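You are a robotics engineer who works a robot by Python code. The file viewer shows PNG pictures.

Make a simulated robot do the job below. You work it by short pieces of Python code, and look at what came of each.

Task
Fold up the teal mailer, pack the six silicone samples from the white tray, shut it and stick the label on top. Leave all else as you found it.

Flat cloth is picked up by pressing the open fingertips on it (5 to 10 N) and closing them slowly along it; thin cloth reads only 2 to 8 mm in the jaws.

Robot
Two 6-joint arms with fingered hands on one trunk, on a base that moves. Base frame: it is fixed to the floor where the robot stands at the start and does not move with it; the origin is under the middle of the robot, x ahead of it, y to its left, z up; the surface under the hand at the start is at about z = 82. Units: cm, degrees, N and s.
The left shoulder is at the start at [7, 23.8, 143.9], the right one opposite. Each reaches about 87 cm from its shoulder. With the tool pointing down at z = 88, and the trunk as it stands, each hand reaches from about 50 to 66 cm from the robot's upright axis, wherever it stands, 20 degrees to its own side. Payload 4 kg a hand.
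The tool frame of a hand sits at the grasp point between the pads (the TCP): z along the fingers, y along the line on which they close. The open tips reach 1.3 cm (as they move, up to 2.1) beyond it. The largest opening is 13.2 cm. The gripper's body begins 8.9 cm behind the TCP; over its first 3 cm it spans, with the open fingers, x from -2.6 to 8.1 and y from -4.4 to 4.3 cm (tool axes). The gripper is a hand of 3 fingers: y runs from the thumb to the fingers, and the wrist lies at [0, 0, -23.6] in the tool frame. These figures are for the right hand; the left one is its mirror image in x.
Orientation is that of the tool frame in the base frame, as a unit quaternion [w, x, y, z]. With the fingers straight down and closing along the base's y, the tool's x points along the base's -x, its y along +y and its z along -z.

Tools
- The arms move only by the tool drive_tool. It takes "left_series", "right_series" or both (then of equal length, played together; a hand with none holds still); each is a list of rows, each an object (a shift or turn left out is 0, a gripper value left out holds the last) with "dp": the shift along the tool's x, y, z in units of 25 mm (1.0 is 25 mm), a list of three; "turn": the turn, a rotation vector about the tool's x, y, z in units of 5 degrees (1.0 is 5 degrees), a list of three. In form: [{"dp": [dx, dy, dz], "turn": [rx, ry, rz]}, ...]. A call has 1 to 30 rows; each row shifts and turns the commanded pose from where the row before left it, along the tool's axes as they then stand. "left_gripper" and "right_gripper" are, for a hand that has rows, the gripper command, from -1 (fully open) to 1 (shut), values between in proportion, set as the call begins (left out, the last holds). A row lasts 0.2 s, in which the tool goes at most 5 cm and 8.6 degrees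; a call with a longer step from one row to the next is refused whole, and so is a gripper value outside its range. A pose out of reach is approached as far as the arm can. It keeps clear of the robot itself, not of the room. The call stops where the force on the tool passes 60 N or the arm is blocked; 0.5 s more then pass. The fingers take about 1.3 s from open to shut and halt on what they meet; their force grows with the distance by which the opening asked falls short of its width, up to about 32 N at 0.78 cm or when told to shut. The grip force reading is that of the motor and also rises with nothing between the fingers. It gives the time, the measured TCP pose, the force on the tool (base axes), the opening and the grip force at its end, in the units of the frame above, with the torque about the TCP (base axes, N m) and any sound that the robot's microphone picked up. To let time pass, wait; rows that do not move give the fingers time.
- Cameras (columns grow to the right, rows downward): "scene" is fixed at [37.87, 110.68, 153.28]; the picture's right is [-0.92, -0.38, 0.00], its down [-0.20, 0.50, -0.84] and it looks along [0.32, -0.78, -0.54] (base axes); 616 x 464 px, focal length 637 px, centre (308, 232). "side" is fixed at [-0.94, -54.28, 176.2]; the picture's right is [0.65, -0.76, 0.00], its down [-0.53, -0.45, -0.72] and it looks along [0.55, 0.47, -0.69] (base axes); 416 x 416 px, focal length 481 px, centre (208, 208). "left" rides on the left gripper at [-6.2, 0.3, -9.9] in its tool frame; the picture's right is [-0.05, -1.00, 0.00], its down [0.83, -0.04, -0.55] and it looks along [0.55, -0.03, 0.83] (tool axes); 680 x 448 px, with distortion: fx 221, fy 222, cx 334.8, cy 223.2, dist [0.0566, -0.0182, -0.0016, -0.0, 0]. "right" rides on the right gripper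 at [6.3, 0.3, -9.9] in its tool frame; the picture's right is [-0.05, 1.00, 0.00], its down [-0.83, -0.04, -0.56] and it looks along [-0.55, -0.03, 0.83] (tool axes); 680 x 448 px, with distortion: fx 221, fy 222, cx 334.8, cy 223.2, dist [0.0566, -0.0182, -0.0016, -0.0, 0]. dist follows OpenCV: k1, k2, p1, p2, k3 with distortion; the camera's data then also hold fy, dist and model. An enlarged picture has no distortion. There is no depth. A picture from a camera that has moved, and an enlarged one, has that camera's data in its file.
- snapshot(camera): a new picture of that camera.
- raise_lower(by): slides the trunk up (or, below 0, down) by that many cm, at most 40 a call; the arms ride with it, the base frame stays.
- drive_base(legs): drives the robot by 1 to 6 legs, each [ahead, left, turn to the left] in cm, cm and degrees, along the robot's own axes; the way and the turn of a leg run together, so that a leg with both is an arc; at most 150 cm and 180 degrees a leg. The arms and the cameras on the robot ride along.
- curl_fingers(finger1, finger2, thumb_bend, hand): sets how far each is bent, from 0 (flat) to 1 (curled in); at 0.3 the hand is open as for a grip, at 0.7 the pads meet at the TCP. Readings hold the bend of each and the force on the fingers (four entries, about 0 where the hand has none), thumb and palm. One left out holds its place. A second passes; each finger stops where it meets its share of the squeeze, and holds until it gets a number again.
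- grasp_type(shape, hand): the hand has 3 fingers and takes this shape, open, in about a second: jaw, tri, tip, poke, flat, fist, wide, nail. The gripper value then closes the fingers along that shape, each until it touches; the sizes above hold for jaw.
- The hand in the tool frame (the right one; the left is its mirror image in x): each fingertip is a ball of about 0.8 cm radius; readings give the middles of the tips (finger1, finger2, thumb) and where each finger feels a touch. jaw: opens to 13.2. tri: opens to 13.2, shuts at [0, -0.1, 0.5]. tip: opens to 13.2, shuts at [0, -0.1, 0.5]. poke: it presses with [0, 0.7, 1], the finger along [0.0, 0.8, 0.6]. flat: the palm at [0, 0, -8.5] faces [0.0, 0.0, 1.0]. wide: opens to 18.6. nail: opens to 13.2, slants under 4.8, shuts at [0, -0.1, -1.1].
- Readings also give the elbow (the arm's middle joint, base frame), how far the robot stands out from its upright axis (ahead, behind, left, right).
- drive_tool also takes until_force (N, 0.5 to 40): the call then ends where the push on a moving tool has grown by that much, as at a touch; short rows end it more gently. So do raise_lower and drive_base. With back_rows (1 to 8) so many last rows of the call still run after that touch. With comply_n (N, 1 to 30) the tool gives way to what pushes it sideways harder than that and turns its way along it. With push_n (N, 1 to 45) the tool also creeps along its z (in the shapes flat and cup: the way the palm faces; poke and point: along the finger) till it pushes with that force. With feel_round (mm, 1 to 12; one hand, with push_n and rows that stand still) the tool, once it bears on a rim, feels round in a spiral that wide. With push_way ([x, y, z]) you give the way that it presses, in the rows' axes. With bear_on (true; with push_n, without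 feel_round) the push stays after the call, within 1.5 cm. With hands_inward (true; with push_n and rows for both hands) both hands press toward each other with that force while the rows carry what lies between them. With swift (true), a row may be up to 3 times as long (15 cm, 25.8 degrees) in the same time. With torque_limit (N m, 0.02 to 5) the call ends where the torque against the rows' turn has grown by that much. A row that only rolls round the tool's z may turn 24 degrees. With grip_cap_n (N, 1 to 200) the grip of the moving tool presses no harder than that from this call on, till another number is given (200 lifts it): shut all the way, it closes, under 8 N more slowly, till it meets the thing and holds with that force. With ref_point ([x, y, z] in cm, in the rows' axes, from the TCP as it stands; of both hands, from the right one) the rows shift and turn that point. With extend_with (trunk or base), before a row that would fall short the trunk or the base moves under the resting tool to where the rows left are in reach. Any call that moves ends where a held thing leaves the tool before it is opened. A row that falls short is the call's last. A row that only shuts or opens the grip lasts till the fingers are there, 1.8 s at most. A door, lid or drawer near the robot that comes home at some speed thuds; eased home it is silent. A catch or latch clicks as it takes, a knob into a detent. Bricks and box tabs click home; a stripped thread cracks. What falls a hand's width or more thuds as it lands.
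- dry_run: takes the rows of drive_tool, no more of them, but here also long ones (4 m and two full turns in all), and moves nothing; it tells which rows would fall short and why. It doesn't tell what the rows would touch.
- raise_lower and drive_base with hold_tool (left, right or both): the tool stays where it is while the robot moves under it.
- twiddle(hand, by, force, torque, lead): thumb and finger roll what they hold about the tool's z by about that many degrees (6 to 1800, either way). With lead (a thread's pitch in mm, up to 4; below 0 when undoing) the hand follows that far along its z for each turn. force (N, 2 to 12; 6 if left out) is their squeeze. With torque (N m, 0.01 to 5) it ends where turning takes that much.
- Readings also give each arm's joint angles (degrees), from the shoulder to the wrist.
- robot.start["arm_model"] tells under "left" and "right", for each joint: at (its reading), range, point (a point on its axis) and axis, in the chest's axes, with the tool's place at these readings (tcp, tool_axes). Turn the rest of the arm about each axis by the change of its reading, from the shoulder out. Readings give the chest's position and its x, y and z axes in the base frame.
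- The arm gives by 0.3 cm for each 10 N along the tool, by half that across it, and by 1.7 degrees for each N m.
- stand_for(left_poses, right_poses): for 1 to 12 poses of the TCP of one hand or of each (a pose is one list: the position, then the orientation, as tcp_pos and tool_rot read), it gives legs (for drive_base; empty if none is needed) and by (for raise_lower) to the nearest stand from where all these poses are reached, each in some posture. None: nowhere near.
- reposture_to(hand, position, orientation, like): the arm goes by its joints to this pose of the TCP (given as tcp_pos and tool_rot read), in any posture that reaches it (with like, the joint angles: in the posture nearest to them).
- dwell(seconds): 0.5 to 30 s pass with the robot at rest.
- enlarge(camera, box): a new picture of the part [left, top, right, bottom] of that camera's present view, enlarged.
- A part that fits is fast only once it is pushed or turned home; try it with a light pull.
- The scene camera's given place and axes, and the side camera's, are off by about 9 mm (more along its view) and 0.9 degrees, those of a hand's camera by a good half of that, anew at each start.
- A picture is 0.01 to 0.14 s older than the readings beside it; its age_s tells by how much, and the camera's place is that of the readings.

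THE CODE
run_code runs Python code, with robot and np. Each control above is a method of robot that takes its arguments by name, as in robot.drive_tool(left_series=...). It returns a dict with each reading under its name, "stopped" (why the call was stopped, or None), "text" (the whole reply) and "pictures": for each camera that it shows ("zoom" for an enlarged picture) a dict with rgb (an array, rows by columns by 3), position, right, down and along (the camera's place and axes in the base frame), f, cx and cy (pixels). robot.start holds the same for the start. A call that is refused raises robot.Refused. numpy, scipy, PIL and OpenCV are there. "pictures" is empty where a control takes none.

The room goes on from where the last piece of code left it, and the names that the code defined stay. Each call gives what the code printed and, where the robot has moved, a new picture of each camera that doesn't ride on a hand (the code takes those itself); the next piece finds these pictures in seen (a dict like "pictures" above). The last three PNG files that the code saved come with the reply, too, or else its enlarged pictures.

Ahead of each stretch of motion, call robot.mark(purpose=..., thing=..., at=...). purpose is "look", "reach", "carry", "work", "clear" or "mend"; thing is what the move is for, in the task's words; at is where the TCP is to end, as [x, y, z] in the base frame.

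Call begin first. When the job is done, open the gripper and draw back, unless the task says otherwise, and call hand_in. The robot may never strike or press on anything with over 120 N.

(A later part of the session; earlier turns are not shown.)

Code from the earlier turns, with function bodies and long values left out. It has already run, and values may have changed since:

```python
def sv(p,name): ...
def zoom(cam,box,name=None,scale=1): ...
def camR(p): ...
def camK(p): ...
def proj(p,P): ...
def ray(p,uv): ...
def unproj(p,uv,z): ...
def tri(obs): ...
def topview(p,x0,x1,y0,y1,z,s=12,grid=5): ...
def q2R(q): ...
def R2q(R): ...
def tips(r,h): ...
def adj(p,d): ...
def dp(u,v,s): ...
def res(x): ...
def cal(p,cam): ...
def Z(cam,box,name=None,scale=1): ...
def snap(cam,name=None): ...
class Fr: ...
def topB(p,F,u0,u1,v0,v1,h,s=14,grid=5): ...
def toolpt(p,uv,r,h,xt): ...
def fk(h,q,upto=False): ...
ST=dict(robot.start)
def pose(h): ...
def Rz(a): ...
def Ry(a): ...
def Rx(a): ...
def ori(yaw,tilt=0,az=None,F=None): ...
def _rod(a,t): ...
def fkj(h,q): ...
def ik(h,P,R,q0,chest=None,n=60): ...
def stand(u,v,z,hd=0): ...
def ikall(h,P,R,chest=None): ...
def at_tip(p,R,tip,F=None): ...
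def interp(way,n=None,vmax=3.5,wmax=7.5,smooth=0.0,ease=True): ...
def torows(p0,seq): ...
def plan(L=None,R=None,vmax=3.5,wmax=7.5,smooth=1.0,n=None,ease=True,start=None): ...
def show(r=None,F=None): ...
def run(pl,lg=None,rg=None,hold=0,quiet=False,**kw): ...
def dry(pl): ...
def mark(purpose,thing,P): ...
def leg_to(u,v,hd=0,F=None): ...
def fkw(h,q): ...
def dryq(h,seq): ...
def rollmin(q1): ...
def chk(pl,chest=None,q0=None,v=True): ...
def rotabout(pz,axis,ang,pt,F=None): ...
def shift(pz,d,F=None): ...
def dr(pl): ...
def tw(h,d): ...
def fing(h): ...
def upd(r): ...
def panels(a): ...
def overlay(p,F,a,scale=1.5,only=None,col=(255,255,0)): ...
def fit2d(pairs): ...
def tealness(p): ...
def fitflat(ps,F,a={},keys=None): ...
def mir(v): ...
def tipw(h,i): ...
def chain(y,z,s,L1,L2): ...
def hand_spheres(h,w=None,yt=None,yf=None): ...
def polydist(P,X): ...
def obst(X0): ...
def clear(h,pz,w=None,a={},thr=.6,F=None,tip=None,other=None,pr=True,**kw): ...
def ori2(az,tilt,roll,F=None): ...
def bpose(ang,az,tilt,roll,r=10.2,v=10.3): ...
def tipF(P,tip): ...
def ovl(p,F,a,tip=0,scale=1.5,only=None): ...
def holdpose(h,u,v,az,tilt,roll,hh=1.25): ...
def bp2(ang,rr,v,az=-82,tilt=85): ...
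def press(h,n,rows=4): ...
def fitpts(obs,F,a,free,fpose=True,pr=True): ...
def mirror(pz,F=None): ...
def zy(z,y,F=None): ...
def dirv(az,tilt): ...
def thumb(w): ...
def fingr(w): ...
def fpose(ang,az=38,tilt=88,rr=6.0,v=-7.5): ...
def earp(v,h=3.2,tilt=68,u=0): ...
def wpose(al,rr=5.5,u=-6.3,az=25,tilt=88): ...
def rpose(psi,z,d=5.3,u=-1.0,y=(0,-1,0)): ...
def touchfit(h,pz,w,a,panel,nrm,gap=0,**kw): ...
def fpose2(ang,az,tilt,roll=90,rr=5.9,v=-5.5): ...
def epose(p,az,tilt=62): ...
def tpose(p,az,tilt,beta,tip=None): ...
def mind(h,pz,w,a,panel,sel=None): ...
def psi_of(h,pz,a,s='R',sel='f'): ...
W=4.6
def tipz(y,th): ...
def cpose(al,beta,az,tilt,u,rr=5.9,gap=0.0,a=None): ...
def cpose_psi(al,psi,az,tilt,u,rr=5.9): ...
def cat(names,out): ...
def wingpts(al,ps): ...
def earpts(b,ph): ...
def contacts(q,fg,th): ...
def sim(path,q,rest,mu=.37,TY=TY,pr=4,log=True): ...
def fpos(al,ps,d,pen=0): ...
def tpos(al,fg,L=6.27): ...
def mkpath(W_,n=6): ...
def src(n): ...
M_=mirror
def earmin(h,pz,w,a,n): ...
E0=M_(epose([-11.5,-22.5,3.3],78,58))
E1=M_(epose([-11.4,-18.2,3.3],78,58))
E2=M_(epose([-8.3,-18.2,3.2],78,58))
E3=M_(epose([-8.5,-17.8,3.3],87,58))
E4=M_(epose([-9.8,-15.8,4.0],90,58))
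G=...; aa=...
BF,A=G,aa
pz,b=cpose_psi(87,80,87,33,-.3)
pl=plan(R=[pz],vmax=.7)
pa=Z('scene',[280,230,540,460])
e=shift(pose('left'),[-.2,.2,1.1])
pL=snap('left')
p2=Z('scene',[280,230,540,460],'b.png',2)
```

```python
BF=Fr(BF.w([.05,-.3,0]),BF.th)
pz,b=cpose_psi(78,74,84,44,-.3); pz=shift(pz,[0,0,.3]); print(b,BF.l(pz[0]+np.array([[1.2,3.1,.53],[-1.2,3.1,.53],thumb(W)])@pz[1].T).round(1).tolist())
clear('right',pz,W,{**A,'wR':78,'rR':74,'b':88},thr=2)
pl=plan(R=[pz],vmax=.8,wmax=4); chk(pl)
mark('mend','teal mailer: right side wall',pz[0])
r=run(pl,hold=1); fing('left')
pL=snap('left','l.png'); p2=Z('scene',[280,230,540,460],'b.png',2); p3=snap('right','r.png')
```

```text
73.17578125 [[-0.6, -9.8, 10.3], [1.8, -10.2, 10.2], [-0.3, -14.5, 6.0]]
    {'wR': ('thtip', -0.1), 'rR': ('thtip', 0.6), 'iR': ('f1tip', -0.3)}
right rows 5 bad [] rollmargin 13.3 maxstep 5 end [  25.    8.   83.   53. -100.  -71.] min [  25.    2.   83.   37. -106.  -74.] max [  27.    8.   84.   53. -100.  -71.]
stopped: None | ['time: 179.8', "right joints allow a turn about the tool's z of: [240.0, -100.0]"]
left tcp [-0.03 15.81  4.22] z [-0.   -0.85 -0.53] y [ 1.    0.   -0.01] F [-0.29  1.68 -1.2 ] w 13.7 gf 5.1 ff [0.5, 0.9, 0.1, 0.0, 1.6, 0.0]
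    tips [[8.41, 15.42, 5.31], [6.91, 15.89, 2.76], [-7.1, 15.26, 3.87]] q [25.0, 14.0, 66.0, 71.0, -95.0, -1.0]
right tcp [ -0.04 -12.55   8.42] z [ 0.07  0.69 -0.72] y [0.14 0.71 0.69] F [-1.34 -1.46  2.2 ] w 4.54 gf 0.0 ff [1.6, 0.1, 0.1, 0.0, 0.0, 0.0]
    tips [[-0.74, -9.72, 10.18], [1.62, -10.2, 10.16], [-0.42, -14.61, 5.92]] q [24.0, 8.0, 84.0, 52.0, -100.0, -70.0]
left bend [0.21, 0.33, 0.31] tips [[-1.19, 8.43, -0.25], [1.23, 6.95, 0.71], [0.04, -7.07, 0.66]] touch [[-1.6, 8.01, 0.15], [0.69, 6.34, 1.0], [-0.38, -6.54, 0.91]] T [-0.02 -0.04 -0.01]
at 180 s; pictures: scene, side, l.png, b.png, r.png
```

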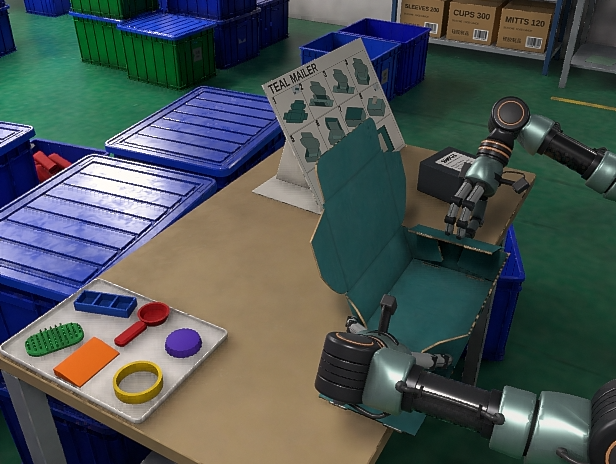

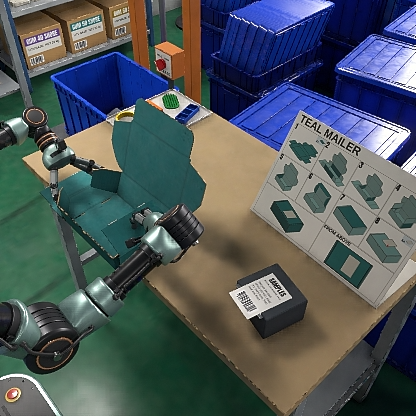

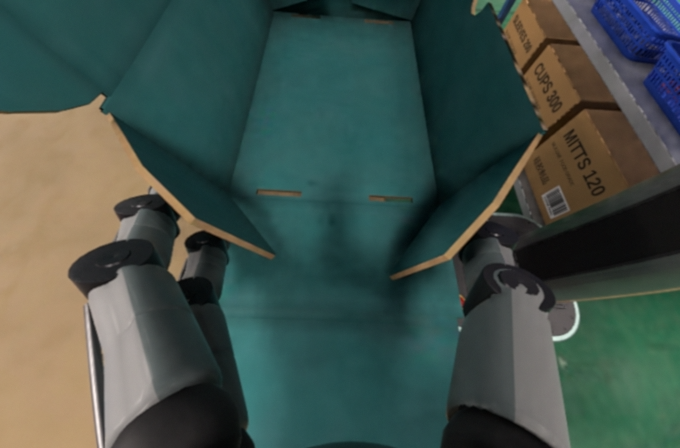

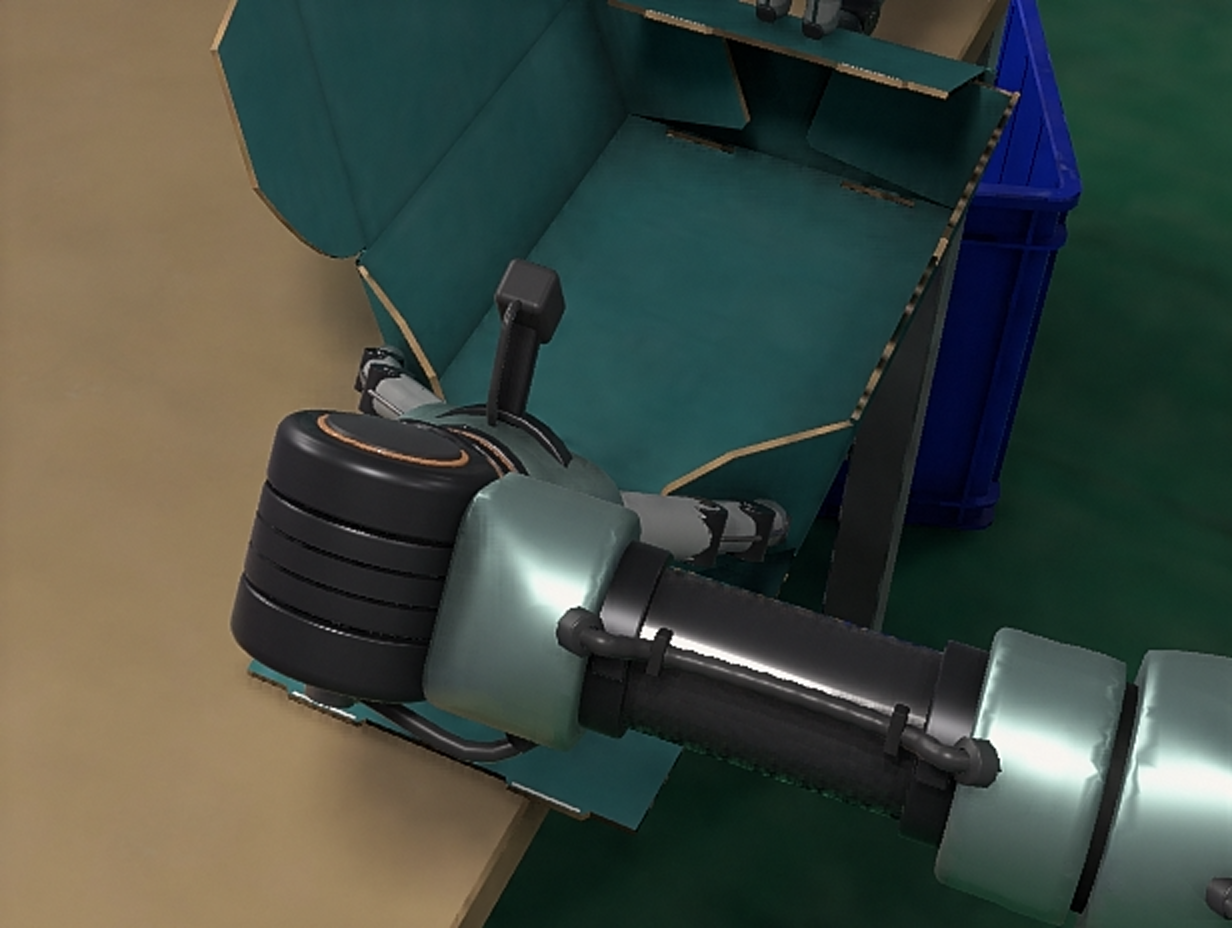

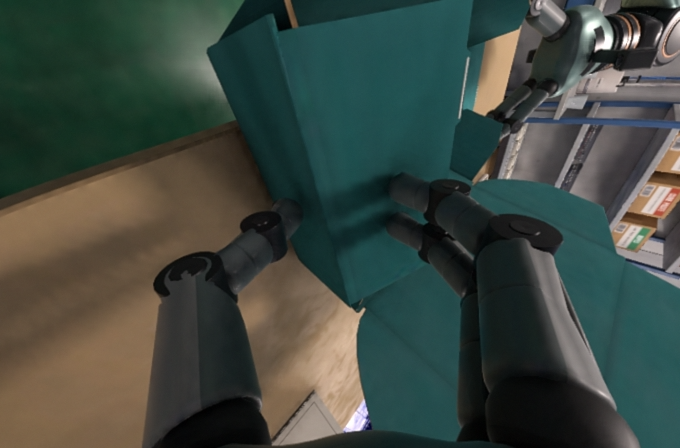

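```python
obs=[(pL,1,'s1L',1,256,191),(pL,1,'s1L',0,303,192),(pL,1,'s2L',0,369,196),(pL,1,'s2L',1,413,198),(pL,1,'b',2,104,110),(pL,1,'f',5,544,131),(pL,1,'feL',3,447,259),(pL,1,'beL',3,190,220),(pL,1,'feL',2,393,277),(pL,1,'beL',2,273,257),
 (p2,2,'iL',1,636,828),(p2,2,'iL',10,249,672),(p2,2,'iR',1,946,96),(p2,2,'f',1,1018,95),(p2,2,'f',5,853,422),(p2,2,'dfL',5,214,50),(p2,2,'dfL',4,257,188),(p2,2,'beR',2,748,120),(p2,2,'feR',2,808,137),(p3,1,'wR',1,271,14),(p3,1,'wR',0,207,49),(p3,1,'wR',2,352,306)]
BF,A=fitpts(obs,BF,{**A,'f':85,'b':72,'feL':40,'beL':40,'feR':90,'beR':90,'wR':84,'rR':65},['f','b','feL','beL','wR','rR','feR','beR'])
show(); sv(ovl(p2,BF,A,scale=2),'b.png')
for n in('feR','beR','iR'): print(n,panels(A)[n].round(1).tolist())
```

```text
centre [-15.12  -1.52] dth 0.71 {'f': 79.9, 'b': 68.6, 'feL': 38.1, 'beL': 43.7, 'wR': 85.8, 'rR': 70.7, 'feR': 91.7, 'beR': 108.5} res [ 2. -2. -1. -1.  1. -1. -0. -0.  2. -1.  2.  0.  1. -1.  8.  5. -1.  2.  2.  3. -2.  0. -0. -5.  2.  0.  0. -4. -1. -5. -6. -0. -1.  1.  2.  5.  0.
  0.  1.  2.  0.  0. -1.  1.]
left tcp [-0.39 16.05  4.22] z [-0.   -0.85 -0.53] y [ 1.    0.   -0.01] F [-0.29  1.68 -1.2 ] w 13.7 gf 5.1 ff [0.5, 0.9, 0.1, 0.0, 1.6, 0.0]
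    tips [[8.05, 15.65, 5.31], [6.55, 16.12, 2.76], [-7.46, 15.49, 3.87]] q [25.0, 14.0, 66.0, 71.0, -95.0, -1.0]
right tcp [ -0.41 -12.31   8.42] z [ 0.07  0.69 -0.72] y [0.14 0.71 0.69] F [-1.34 -1.46  2.2 ] w 4.54 gf 0.0 ff [1.6, 0.1, 0.1, 0.0, 0.0, 0.0]
    tips [[-1.1, -9.49, 10.18], [1.26, -9.97, 10.16], [-0.78, -14.37, 5.92]] q [24.0, 8.0, 84.0, 52.0, -100.0, -70.0]
feR [[-8.2, -12.2, 0.5], [-1.0, -11.9, 1.8], [-0.6, -11.9, 2.2], [-1.5, -11.9, 7.1], [-4.2, -12.0, 7.9], [-9.4, -12.2, 7.3]]
beR [[8.3, -12.2, 0.4], [1.8, -9.8, 3.0], [1.6, -9.7, 3.5], [3.4, -9.7, 8.1], [6.1, -10.5, 8.4], [10.8, -12.2, 6.9]]
iR [[-7.9, -12.5, 7.8], [-7.5, -5.6, 10.7], [-5.9, -5.6, 10.7], [-5.7, -5.3, 10.8], [-2.9, -5.3, 10.8], [-2.7, -5.6, 10.7], [2.7, -5.6, 10.7], [2.9, -5.3, 10.8], [5.7, -5.3, 10.8], [5.9, -5.6, 10.7], [7.5, -5.6, 10.7], [7.9, -12.5, 7.8]]
at 180 s; pictures: b.png
```

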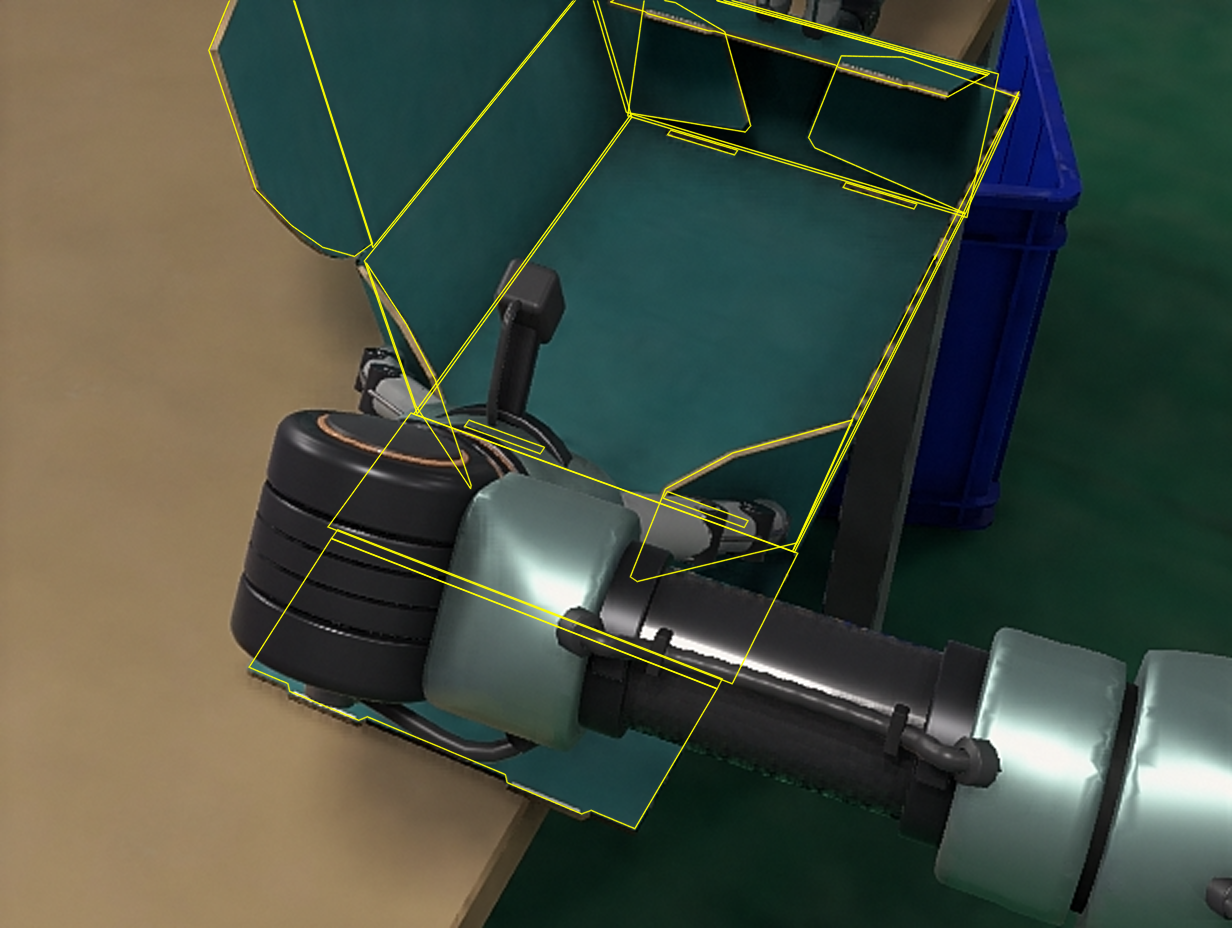

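```python
def lin(pts,n=5):
    P=[]
    for a,b in zip(pts[:-1],pts[1:]):
        for t in np.linspace(0,1,n,endpoint=False): P.append(np.array(a)*(1-t)+np.array(b)*t)
    P.append(np.array(pts[-1])); return [(p[:2],p[2:]) for p in P]
for mu in(.3,.42):
  for fv in(-10.0,-10.8):
    print(mu,fv)
    o,_=sim(lin([(-9.7,10.15,-14.37,5.9),(fv,9.2,fv-4.9,5.3),(fv+.2,8.5,fv-4.9,5.0)]),[86,71,69,105,80,92],[39,45,76,71,81,71],mu=mu,pr=2)
```

```text
0.3 -10.0
0 [-9.7 10.2] [85 71 72 99 80 89  2  0] gam -24 d 4.1
2 [-9.8  9.8] [82 79 75 97 80 88  2  0] gam -18 d 4.1
4 [-9.9  9.4] [80 86 78 95 81 87  3  0] gam -13 d 4.1
6 [-10.    9.1] [79 92 81 93 82 87  3  0] gam -9 d 4.1
8 [-9.9  8.8] [79 96 83 91 83 88  4  0] gam -5 d 4.1
10 [-9.8  8.5] [ 79 100  85  88  85  88   4   0] gam -1 d 4.1
0.3 -10.8
0 [-9.7 10.2] [85 71 72 99 80 89  2  0] gam -24 d 4.1
2 [-10.1   9.8] [80 81 75 94 80 87  3  0] gam -19 d 4.1
4 [-10.6   9.4] [76 89 78 90 80 86  3  0] gam -15 d 4.1
6 [-10.8   9.1] [74 95 81 87 82 86  4  0] gam -12 d 4.1
8 [-10.7   8.8] [73 99 84 87 84 87  4  0] gam -8 d 4.1
10 [-10.6   8.5] [ 73 103  85  87  85  87   5   0] gam -4 d 4.1
0.42 -10.0
0 [-9.7 10.2] [ 86  70  70 101  80  89   1   0] gam -24 d 4.0
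2 [-9.8  9.8] [ 83  78  72 100  80  88   3   0] gam -19 d 4.0
4 [-9.9  9.4] [ 81  85  75 100  81  88   4   0] gam -14 d 4.0
6 [-10.    9.1] [ 80  91  78 101  82  88   5   0] gam -10 d 4.0
8 [-9.9  8.8] [ 80  95  81 102  83  88   6   0] gam -6 d 4.0
10 [-9.8  8.5] [ 80  98  83 102  84  88   6   0] gam -2 d 4.0
0.42 -10.8
0 [-9.7 10.2] [ 86  70  70 101  80  89   1   0] gam -24 d 4.0
2 [-10.1   9.8] [81 80 72 98 80 88  3  0] gam -19 d 4.0
4 [-10.6   9.4] [76 88 76 94 80 86  4  0] gam -16 d 4.0
6 [-10.8   9.1] [74 94 79 93 82 86  5  0] gam -12 d 4.0
8 [-10.7   8.8] [74 98 81 94 83 87  6  0] gam -8 d 4.0
10 [-10.6   8.5] [ 74 102  84  94  85  87   6   0] gam -4 d 4.0
at 180 s; pictures: none, as the robot has not moved
```

```python
def fpose_(v,h,tilt,u=-.2,az=88,w=None):
    R=ori2(az,tilt,0); return at_tip([u,v,h],R,fingr(W if w is None else w),BF),R
q1=fpose_(-10.9,9.3,41,az=86); q2=fpose_(-10.8,8.45,36)
for z_ in(q1,q2): print(BF.l(z_[0]+np.array([[1.2,3.1,.53],[-1.2,3.1,.53],thumb(W)])@z_[1].T).round(1).tolist())
pl=plan(R=[q1,q2],vmax=.5,wmax=2,smooth=.5); chk(pl)
mark('work','teal mailer: right side wall',q2[0])
r=run(pl,hold=1); fing('right')
pL=snap('left'); p2=Z('scene',[280,200,540,430]); p3=snap('right','r.png')
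sv(ovl(p2,BF,{**A,'wR':75,'rR':100,'b':80,'f':84,'beR':92,'feR':88},scale=2),'b.png')
```

```text
[[-1.4, -10.8, 9.3], [1.0, -11.0, 9.3], [-0.5, -15.7, 5.3]]
[[-1.4, -10.8, 8.5], [1.0, -10.8, 8.5], [-0.4, -16.0, 4.9]]
right rows 7 bad [] rollmargin 18.2 maxstep 3 end [  27.    6.   81.   43. -105.  -79.] min [  25.    6.   81.   43. -105.  -79.] max [  27.    9.   83.   52. -100.  -71.]
stopped: None | ['time: 181.9', "right joints allow a turn about the tool's z of: [250.0, -90.0]"]
left tcp [-0.45 16.18  4.18] z [ 0.   -0.85 -0.53] y [ 1.    0.01 -0.  ] F [0.19 0.12 0.1 ] w 13.37 gf 5.1 ff [0.6, 0.5, 0.0, 0.0, 1.1, 0.1]
    tips [[7.63, 15.57, 5.14], [6.37, 16.28, 2.74], [-7.38, 15.7, 3.92]] q [25.0, 14.0, 65.0, 71.0, -95.0, -1.0]
right tcp [ -0.28 -13.36   7.55] z [ 0.02  0.6  -0.8 ] y [0.02 0.8  0.6 ] F [-0.57  2.35 13.1 ] w 4.76 gf 0.0 ff [8.3, 4.8, 0.0, 0.0, 0.0, 0.0]
    tips [[-1.41, -10.36, 9.08], [1.06, -10.4, 9.1], [-0.27, -15.74, 5.32]] q [27.0, 6.0, 82.0, 45.0, -105.0, -79.0]
right bend [0.55, 0.55, 0.56] tips [[1.21, 3.29, 0.55], [-1.26, 3.32, 0.57], [-0.06, -3.24, 0.35]] touch [[1.41, 3.37, 1.4], [-0.91, 3.38, 1.52], None] T [0.48 0.06 0.01]
at 182 s; pictures: scene, side, r.png, b.png
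```

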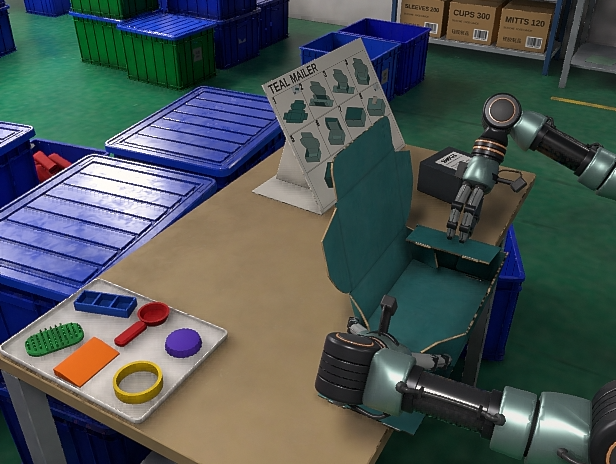

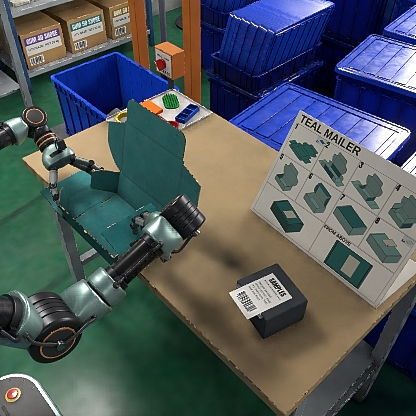

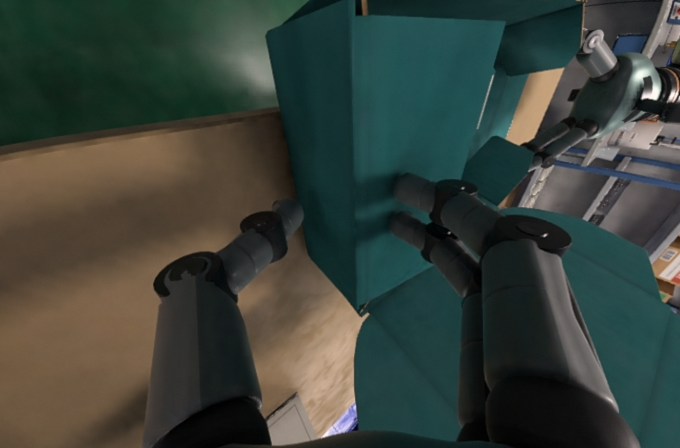

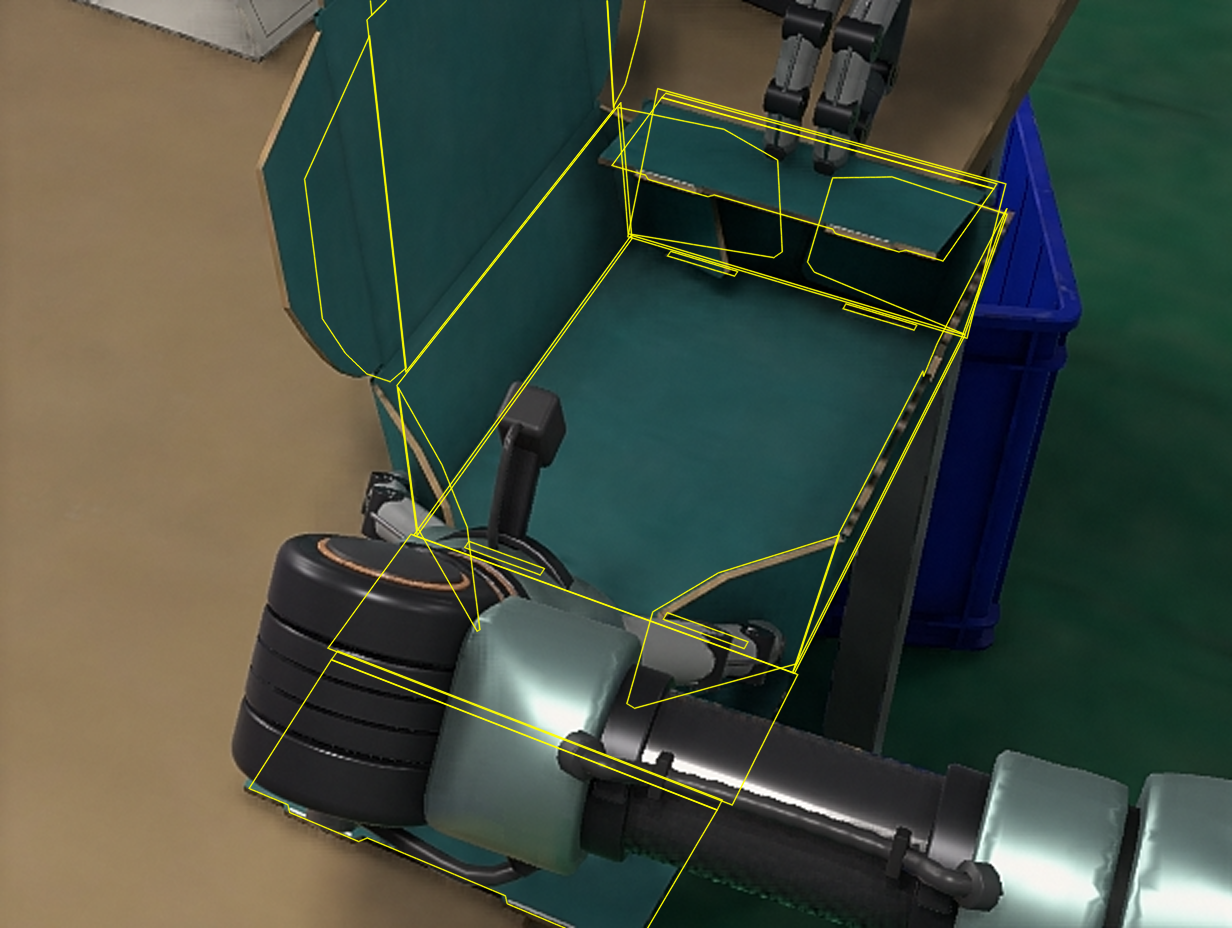

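```python
Rl=M_((BF.c,ori2(90,62,90)))[1]
e0=(BF.w([.3,15.0,3.2]),Rl); e1=(BF.w([.3,11.7,3.1]),Rl); e2=(BF.w([0,11.9,3.6]),Rl)
clear('left',e1,18.6,{**A,'f':82,'b':75,'feL':60,'beL':60},thr=1.0)
pl=plan(L=[e0,e1],vmax=.9,wmax=3); chk(pl)
mark('mend','teal mailer: hold front and back walls upright',e2[0])
r=run(pl,lg=-1); fing('left')
pL=snap('left'); sv(ovl(pL,BF,{**A,'f':82,'b':75,'feL':60,'beL':60}),'l.png')
```

```text
{'f': ('thtip', 0.5), 'b': ('f13', -0.3), 'feL': ('thtip', 0.5), 'beL': ('f13', -0.2)}
left rows 7 bad [] rollmargin 20.9 maxstep 4 end [ 28.   9.  58.  70. -92.  -6.] min [ 26.   9.  56.  70. -94.  -7.] max [ 28.  13.  62.  72. -92.  -3.]
stopped: None | ['time: 183.8', "left joints allow a turn about the tool's z of: [160.0, -170.0]"]
left tcp [ 0.26 11.58  3.3 ] z [ 0.   -0.88 -0.47] y [ 1.  0. -0.] F [-1.02  2.8   0.3 ] w 18.53 gf 0.1 ff [1.1, 0.0, 0.0, 0.0, 0.9, 0.0]
    tips [[10.62, 12.25, 4.96], [10.14, 12.97, 2.56], [-9.93, 13.01, 4.15]] q [26.0, 9.0, 60.0, 70.0, -92.0, -4.0]
right tcp [ -0.24 -13.39   7.6 ] z [ 0.02  0.6  -0.8 ] y [0.02 0.8  0.6 ] F [ 0.64  1.48 13.7 ] w 4.49 gf 0.1 ff [6.5, 6.9, 0.0, 0.0, 0.0, 0.1]
    tips [[-1.44, -10.66, 9.0], [1.03, -10.83, 9.01], [-0.24, -15.77, 5.37]] q [27.0, 6.0, 82.0, 45.0, -105.0, -79.0]
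left bend [0.01, 0.04, 0.0] tips [[-1.19, 10.35, -1.36], [1.27, 9.88, -0.88], [-0.05, -10.19, -1.66]] touch [[-1.46, 4.98, -6.22], None, [-0.17, -3.87, -6.84]] T [-0.07  0.03  0.07]
at 184 s; pictures: scene, side, l.png
```

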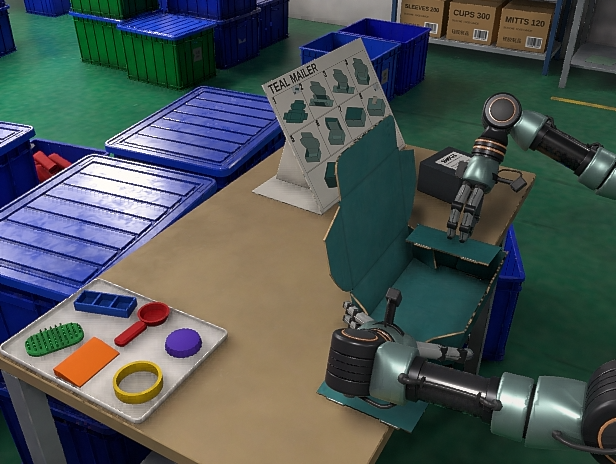

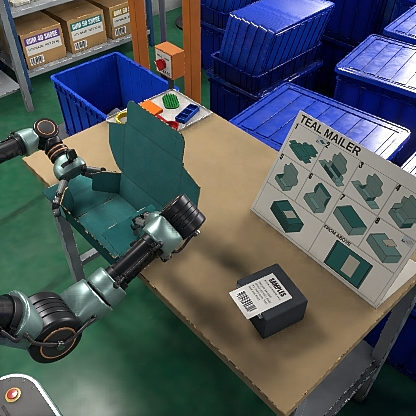

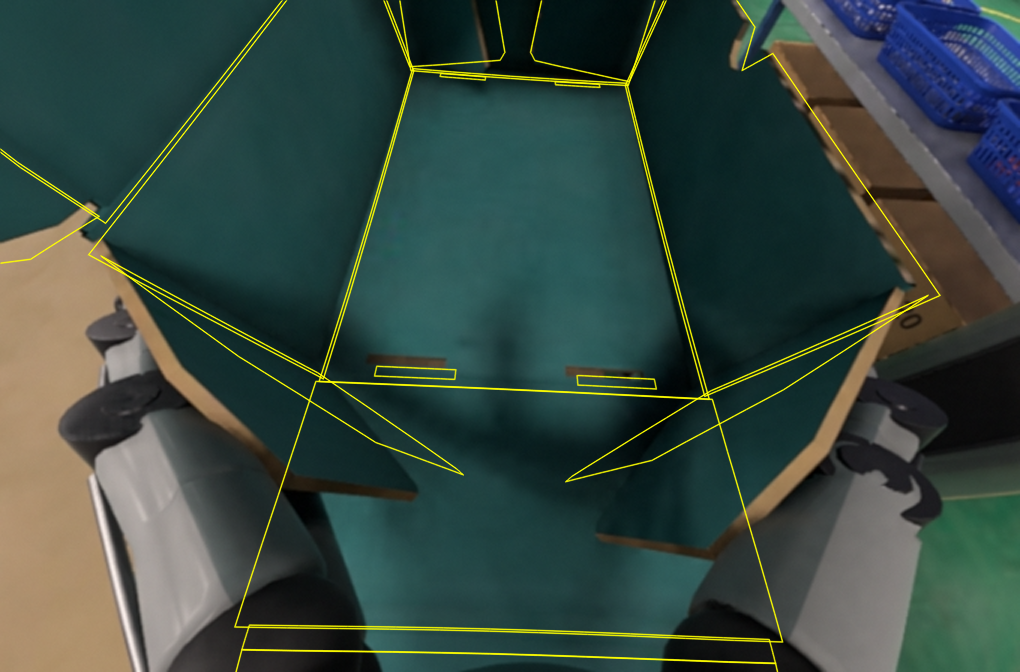

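```python
p2=Z('scene',[280,200,540,430])
BF,aa=fitpts([(pL,1.5,'s1L',1,367,355),(pL,1.5,'s1L',0,446,358),(pL,1.5,'s2L',0,565,367),(pL,1.5,'s2L',1,641,370),(pL,1.5,'base',1,411,68),(pL,1.5,'base',0,627,83),(pL,1.5,'b',2,82,233),(pL,1.5,'f',5,912,286),(pL,1.5,'feL',3,712,555),(pL,1.5,'beL',3,283,483),(pL,1.5,'feL',2,599,541),(pL,1.5,'beL',2,415,497)],BF,{**A,'f':82,'b':75,'feL':45,'beL':45},['f','b','feL','beL'])
A=aa
e2=(BF.w([0,11.8,3.8]),M_((BF.c,ori2(90,62,90)))[1])
r=run(plan(L=[e2],n=4),lg=1-2*16.2/18.6,hold=5,grip_cap_n=12); fing('left')
pL=snap('left','l.png'); p2=Z('scene',[280,200,540,430],'b.png',2)
```

```text
centre [-14.87  -1.95] dth -0.36 {'f': 82.3, 'b': 74.3, 'feL': 41.9, 'beL': 49.5} res [ 1. -1.  0.  1.  1. -1.  1.  1.  2. -4. -1. -2. -2. -0. -0. -1.  0.  2.  1. -0. -2. -2. -0.  2.]
stopped: None | ['time: 186.1', "left joints allow a turn about the tool's z of: [160.0, -170.0]"]
left tcp [-0.04 11.86  3.63] z [ 0.01 -0.89 -0.46] y [1.   0.01 0.  ] F [ 1.06  2.66 -1.4 ] w 17.47 gf 4.8 ff [2.5, 0.1, 0.0, 0.1, 0.7, 0.0]
    tips [[9.45, 12.08, 5.07], [9.25, 13.11, 2.99], [-9.6, 12.67, 4.05]] q [27.0, 9.0, 59.0, 70.0, -92.0, -5.0]
right tcp [ -0.21 -13.09   7.12] z [ 0.01  0.59 -0.8 ] y [0.01 0.8  0.59] F [-0.01  0.1   8.1 ] w 4.48 gf 0.0 ff [5.3, 2.6, 0.0, 0.1, 0.0, 0.0]
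    tips [[-1.45, -10.36, 8.5], [1.03, -10.49, 8.5], [-0.17, -15.49, 4.91]] q [27.0, 6.0, 82.0, 44.0, -105.0, -79.0]
left bend [0.1, 0.12, 0.0] tips [[-1.17, 9.5, -0.79], [1.16, 9.29, -0.74], [0.0, -9.55, -0.99]] touch [[-1.35, 8.92, -0.86], None, [-0.28, -4.18, -6.32]] T [-0.02  0.02  0.19]
at 186 s; pictures: scene, side, l.png, b.png
```

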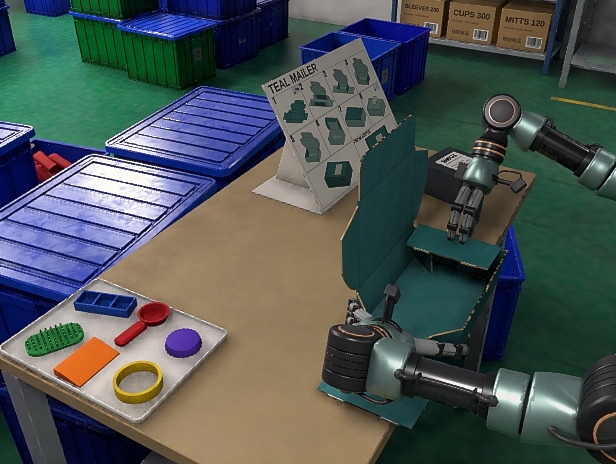

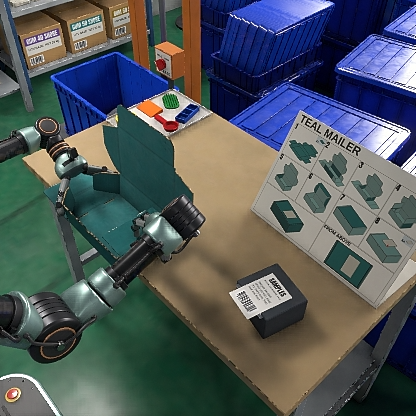

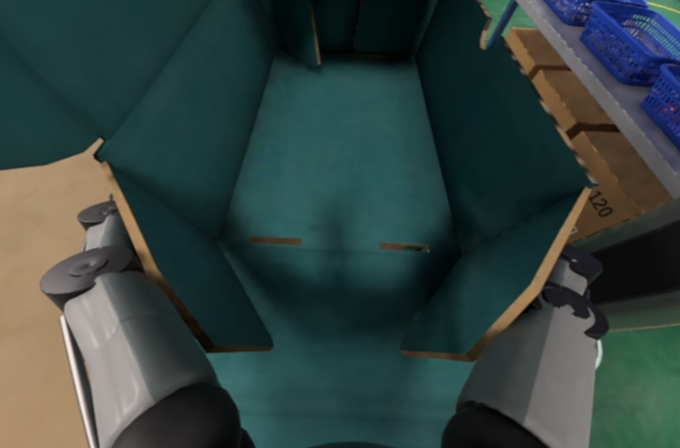

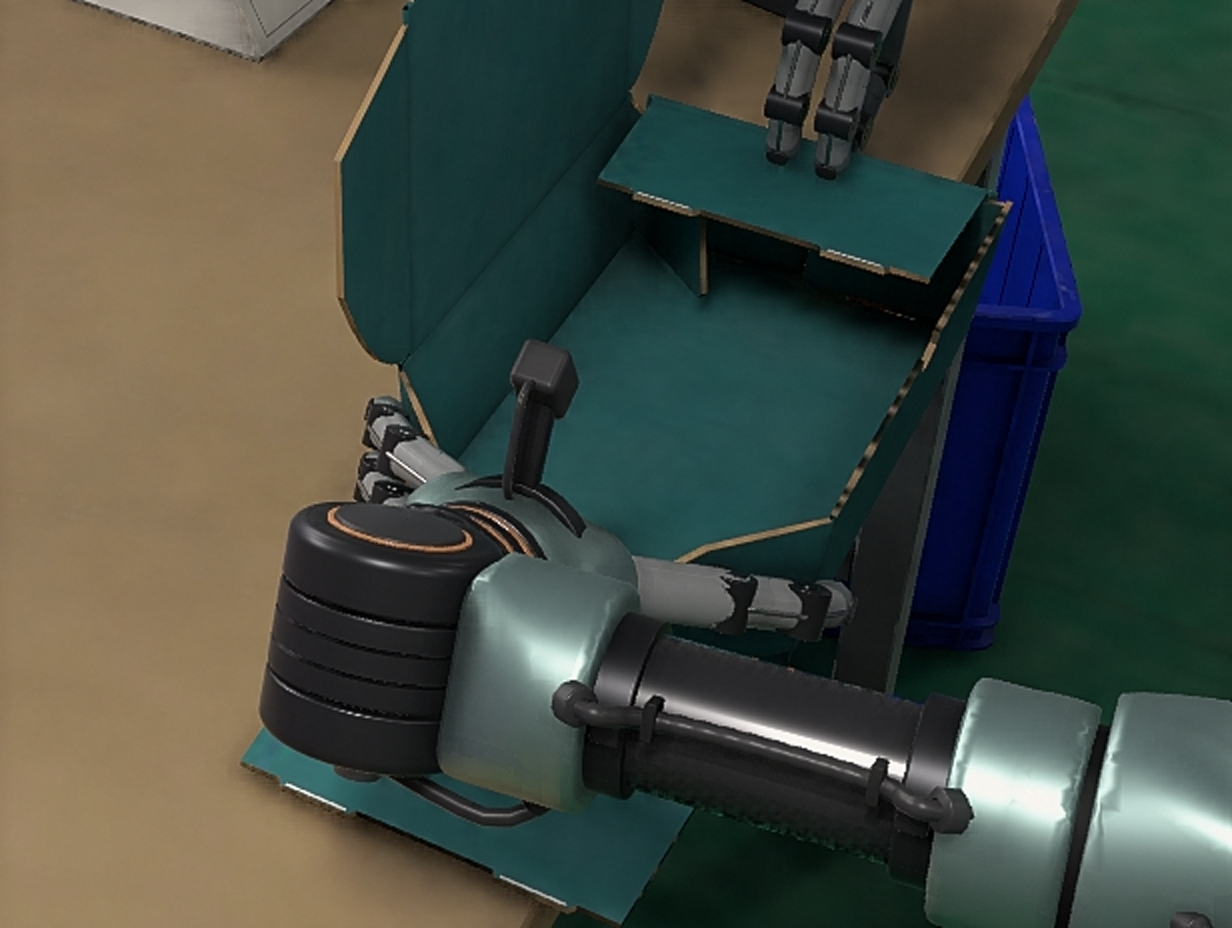

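```python
q1=shift(pose('right'),[0,.1,.8]); q2=fpose_(-8.7,9.0,33)
print(BF.l(q2[0]+np.array([[1.2,3.1,.53],[-1.2,3.1,.53],thumb(W)])@q2[1].T).round(1).tolist())
mark('work','teal mailer: right side wall',q2[0])
r=run({'right':[q1]*5+plan(R=[q2],start={'right':q1},vmax=.6)['right']}); fing('left')
pL=snap('left','l.png'); p2=Z('scene',[280,200,540,430],'b.png',2)
```

```text
[[-1.4, -8.7, 9.0], [1.0, -8.7, 9.0], [-0.4, -14.0, 5.7]]
stopped: None | ['time: 188.3', "right joints allow a turn about the tool's z of: [240.0, -90.0]"]
left tcp [-0.03 11.82  3.66] z [ 0.   -0.88 -0.47] y [1. 0. 0.] F [0.08 1.72 1.1 ] w 16.39 gf 4.8 ff [2.0, 0.3, 0.0, 0.0, 2.3, 0.0]
    tips [[8.86, 11.71, 4.94], [8.65, 12.67, 2.75], [-9.13, 12.46, 3.91]] q [28.0, 9.0, 59.0, 70.0, -93.0, -5.0]
right tcp [ -0.31 -11.63   7.57] z [ 0.02  0.54 -0.84] y [0.03 0.84 0.54] F [-0.6  -1.59  1.8 ] w 4.58 gf 0.1 ff [0.7, 0.7, 0.1, 0.0, 1.0, 0.0]
    tips [[-1.47, -8.67, 8.77], [0.94, -8.72, 8.83], [-0.35, -14.17, 5.53]] q [27.0, 3.0, 85.0, 37.0, -107.0, -76.0]
left bend [0.17, 0.18, 0.02] tips [[-1.16, 8.9, -0.47], [1.23, 8.68, -0.3], [0.05, -9.1, -0.71]] touch [[-1.31, 8.21, -0.45], None, [-0.31, -8.59, -0.32]] T [-0.    0.03  0.03]
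at 188 s; pictures: scene, side, l.png, b.png
```

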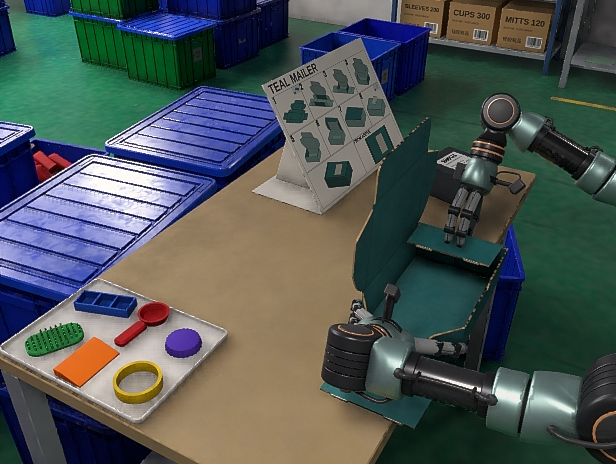

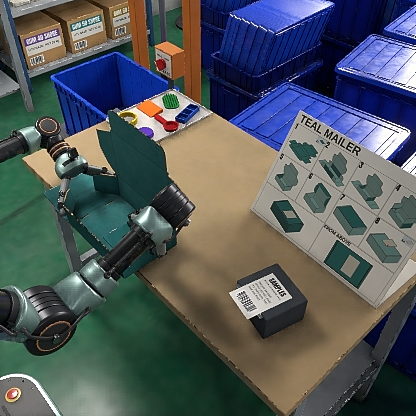

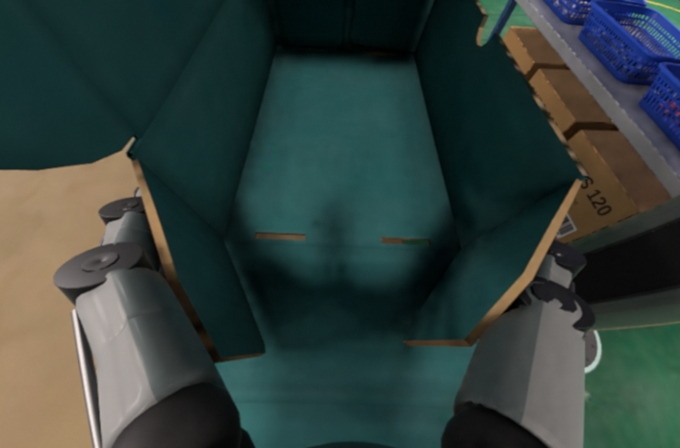

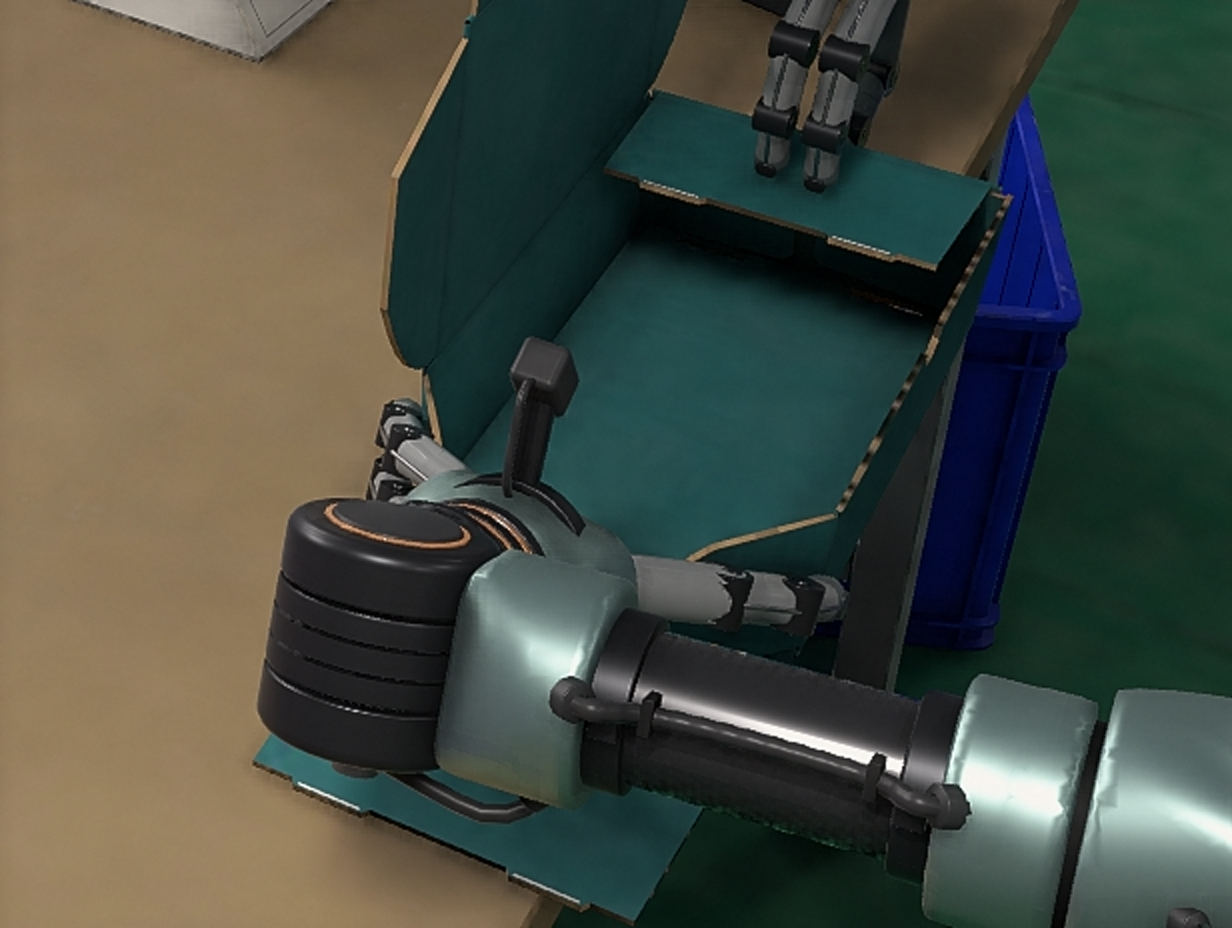

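```python
BF,A=fitpts([(pL,1,'s1L',1,255,233),(pL,1,'s1L',0,305,235),(pL,1,'s2L',0,381,237),(pL,1,'s2L',1,431,239),(pL,1,'base',1,277,50),(pL,1,'base',0,414,58),(pL,1,'b',2,127,152),(pL,1,'f',5,585,178),
 (p2,2,'iL',1,633,920),(p2,2,'iL',10,253,763),(p2,2,'f',1,1012,197),(p2,2,'f',5,838,513),(p2,2,'iR',1,937,266),(p2,2,'iR',10,606,171),(p2,2,'dfL',5,395,178)],BF,{**A,'f':88,'b':90,'wR':84,'rR':92,'feR':88,'beR':88},['f','b','wR','rR'])
show()
def thpose(v,h,tilt,w,u=-.3,az=89):
    R=ori2(az,tilt,0); return at_tip([u,v,h],R,thumb(w),BF),R
s1=thpose(-13.55,5.0,24,4.6); s2=thpose(-13.5,3.9,17,4.6); s3=thpose(-13.45,3.0,16,2.4); s4=thpose(-13.45,2.9,15,.8)
for z_,w in((s1,4.6),(s2,4.6),(s3,2.4),(s4,.8)):
    print(BF.l(z_[0]+np.array([fingr(w),thumb(w)])@z_[1].T).round(1).tolist(),end=''); clear('right',z_,w,{**A,'wR':90,'rR':90,'iR':90},thr=2.5)
pl=plan(R=[s1,s2],vmax=.7,wmax=3,smooth=.5); q=chk(pl); chk(plan(R=[s3,s4],start={'right':s2}),q0=q)
mark('work','teal mailer: right inner wall',s4[0])
r=run(pl); fing('right')
p2=Z('scene',[380,200,540,320],'b.png',2); snap('right','r.png')
```

```text
centre [-15.08  -2.76] dth -0.2 {'f': 85.0, 'b': 89.1, 'wR': 92.1, 'rR': 82.5} res [-1.  0. -1.  0. -1.  1. -3.  2. -2. -4. -1. -4.  5.  5. -1.  1.  0.  2.  2. -4.  2. -1.  0. -1.  1.  2. -0. -2. -1.  0.]
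left tcp [ 0.2  12.63  3.66] z [ 0.   -0.88 -0.47] y [ 1. -0.  0.] F [0.08 1.72 1.1 ] w 16.39 gf 4.8 ff [2.0, 0.3, 0.0, 0.0, 2.3, 0.0]
    tips [[9.1, 12.49, 4.94], [8.89, 13.46, 2.75], [-8.9, 13.3, 3.91]] q [28.0, 9.0, 59.0, 70.0, -93.0, -5.0]
right tcp [ -0.14 -10.82   7.57] z [ 0.02  0.54 -0.84] y [0.03 0.84 0.54] F [-0.6  -1.59  1.8 ] w 4.58 gf 0.1 ff [0.7, 0.7, 0.1, 0.0, 1.0, 0.0]
    tips [[-1.29, -7.86, 8.77], [1.12, -7.91, 8.83], [-0.18, -13.36, 5.53]] q [27.0, 3.0, 85.0, 37.0, -107.0, -76.0]
[[-0.2, -7.8, 7.4], [-0.3, -13.6, 5.0]]    {'feR': ('thtip', 0.3), 'beR': ('thtip', 0.4), 'wR': ('thtip', 0.2), 'rR': ('th3', 1.5), 'iR': ('thtip', 0.6)}
[[-0.2, -7.5, 5.6], [-0.3, -13.5, 3.9]]    {'feR': ('thtip', 0.2), 'beR': ('thtip', 0.4), 'wR': ('thtip', 0.2), 'rR': ('th3', 1.9), 'iR': ('thtip', 0.5)}
[[-0.2, -9.5, 4.0], [-0.3, -13.4, 3.0]]    {'base': ('thtip', 2.0), 'feR': ('thtip', 0.1), 'beR': ('thtip', 0.3), 'wR': ('thtip', 0.1), 'rR': ('f22', 2.4), 'iR': ('thtip', 0.5), 'table': ('thtip', 2.2)}
[[-0.3, -11.0, 3.4], [-0.3, -13.4, 2.9]]    {'base': ('thtip', 1.9), 'feR': ('thtip', 0.1), 'beR': ('thtip', 0.3), 'wR': ('thtip', 0.1), 'rR': ('f22', 1.3), 'iR': ('f2tip', 0.0), 'table': ('thtip', 2.1)}
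right rows 7 bad [] rollmargin 5.5 maxstep 4 end [  28.   -6.   83.   12. -110.  -82.] min [  27.   -6.   83.   12. -110.  -82.] max [  28.    2.   84.   35. -107.  -77.]
right rows 1 bad [] rollmargin 6.8 maxstep 2 end [  27.   -5.   82.   11. -108.  -83.] min [  27.   -5.   82.   11. -108.  -83.] max [  27.   -5.   82.   11. -108.  -83.]
stopped: None | ['time: 190.2', "right joints allow a turn about the tool's z of: [250.0, -90.0]"]
left tcp [ 0.18 12.68  3.67] z [-0.   -0.89 -0.46] y [ 1. -0.  0.] F [-0.05  2.72  0.6 ] w 16.23 gf 2.8 ff [1.4, 0.2, 0.0, 0.0, 2.0, 0.0]
    tips [[8.93, 12.35, 4.87], [8.75, 13.49, 2.7], [-8.89, 13.22, 3.93]] q [28.0, 9.0, 59.0, 70.0, -93.0, -5.0]
right tcp [ -0.34 -10.56   5.28] z [ 0.    0.29 -0.96] y [0.01 0.96 0.29] F [-0.67  0.52  3.9 ] w 4.58 gf 0.0 ff [1.6, 1.8, 0.0, 0.0, 0.2, 0.0]
    tips [[-1.56, -7.41, 5.65], [0.85, -7.39, 5.7], [-0.33, -13.56, 4.01]] q [28.0, -7.0, 84.0, 12.0, -110.0, -82.0]
right bend [0.56, 0.56, 0.56] tips [[1.27, 3.1, 0.55], [-1.14, 3.17, 0.52], [-0.06, -3.24, 0.35]] touch [[1.09, 2.52, 0.96], [-1.21, 2.59, 0.85], None] T [ 0.11 -0.01  0.02]
at 190 s; pictures: scene, side, b.png, r.png
```

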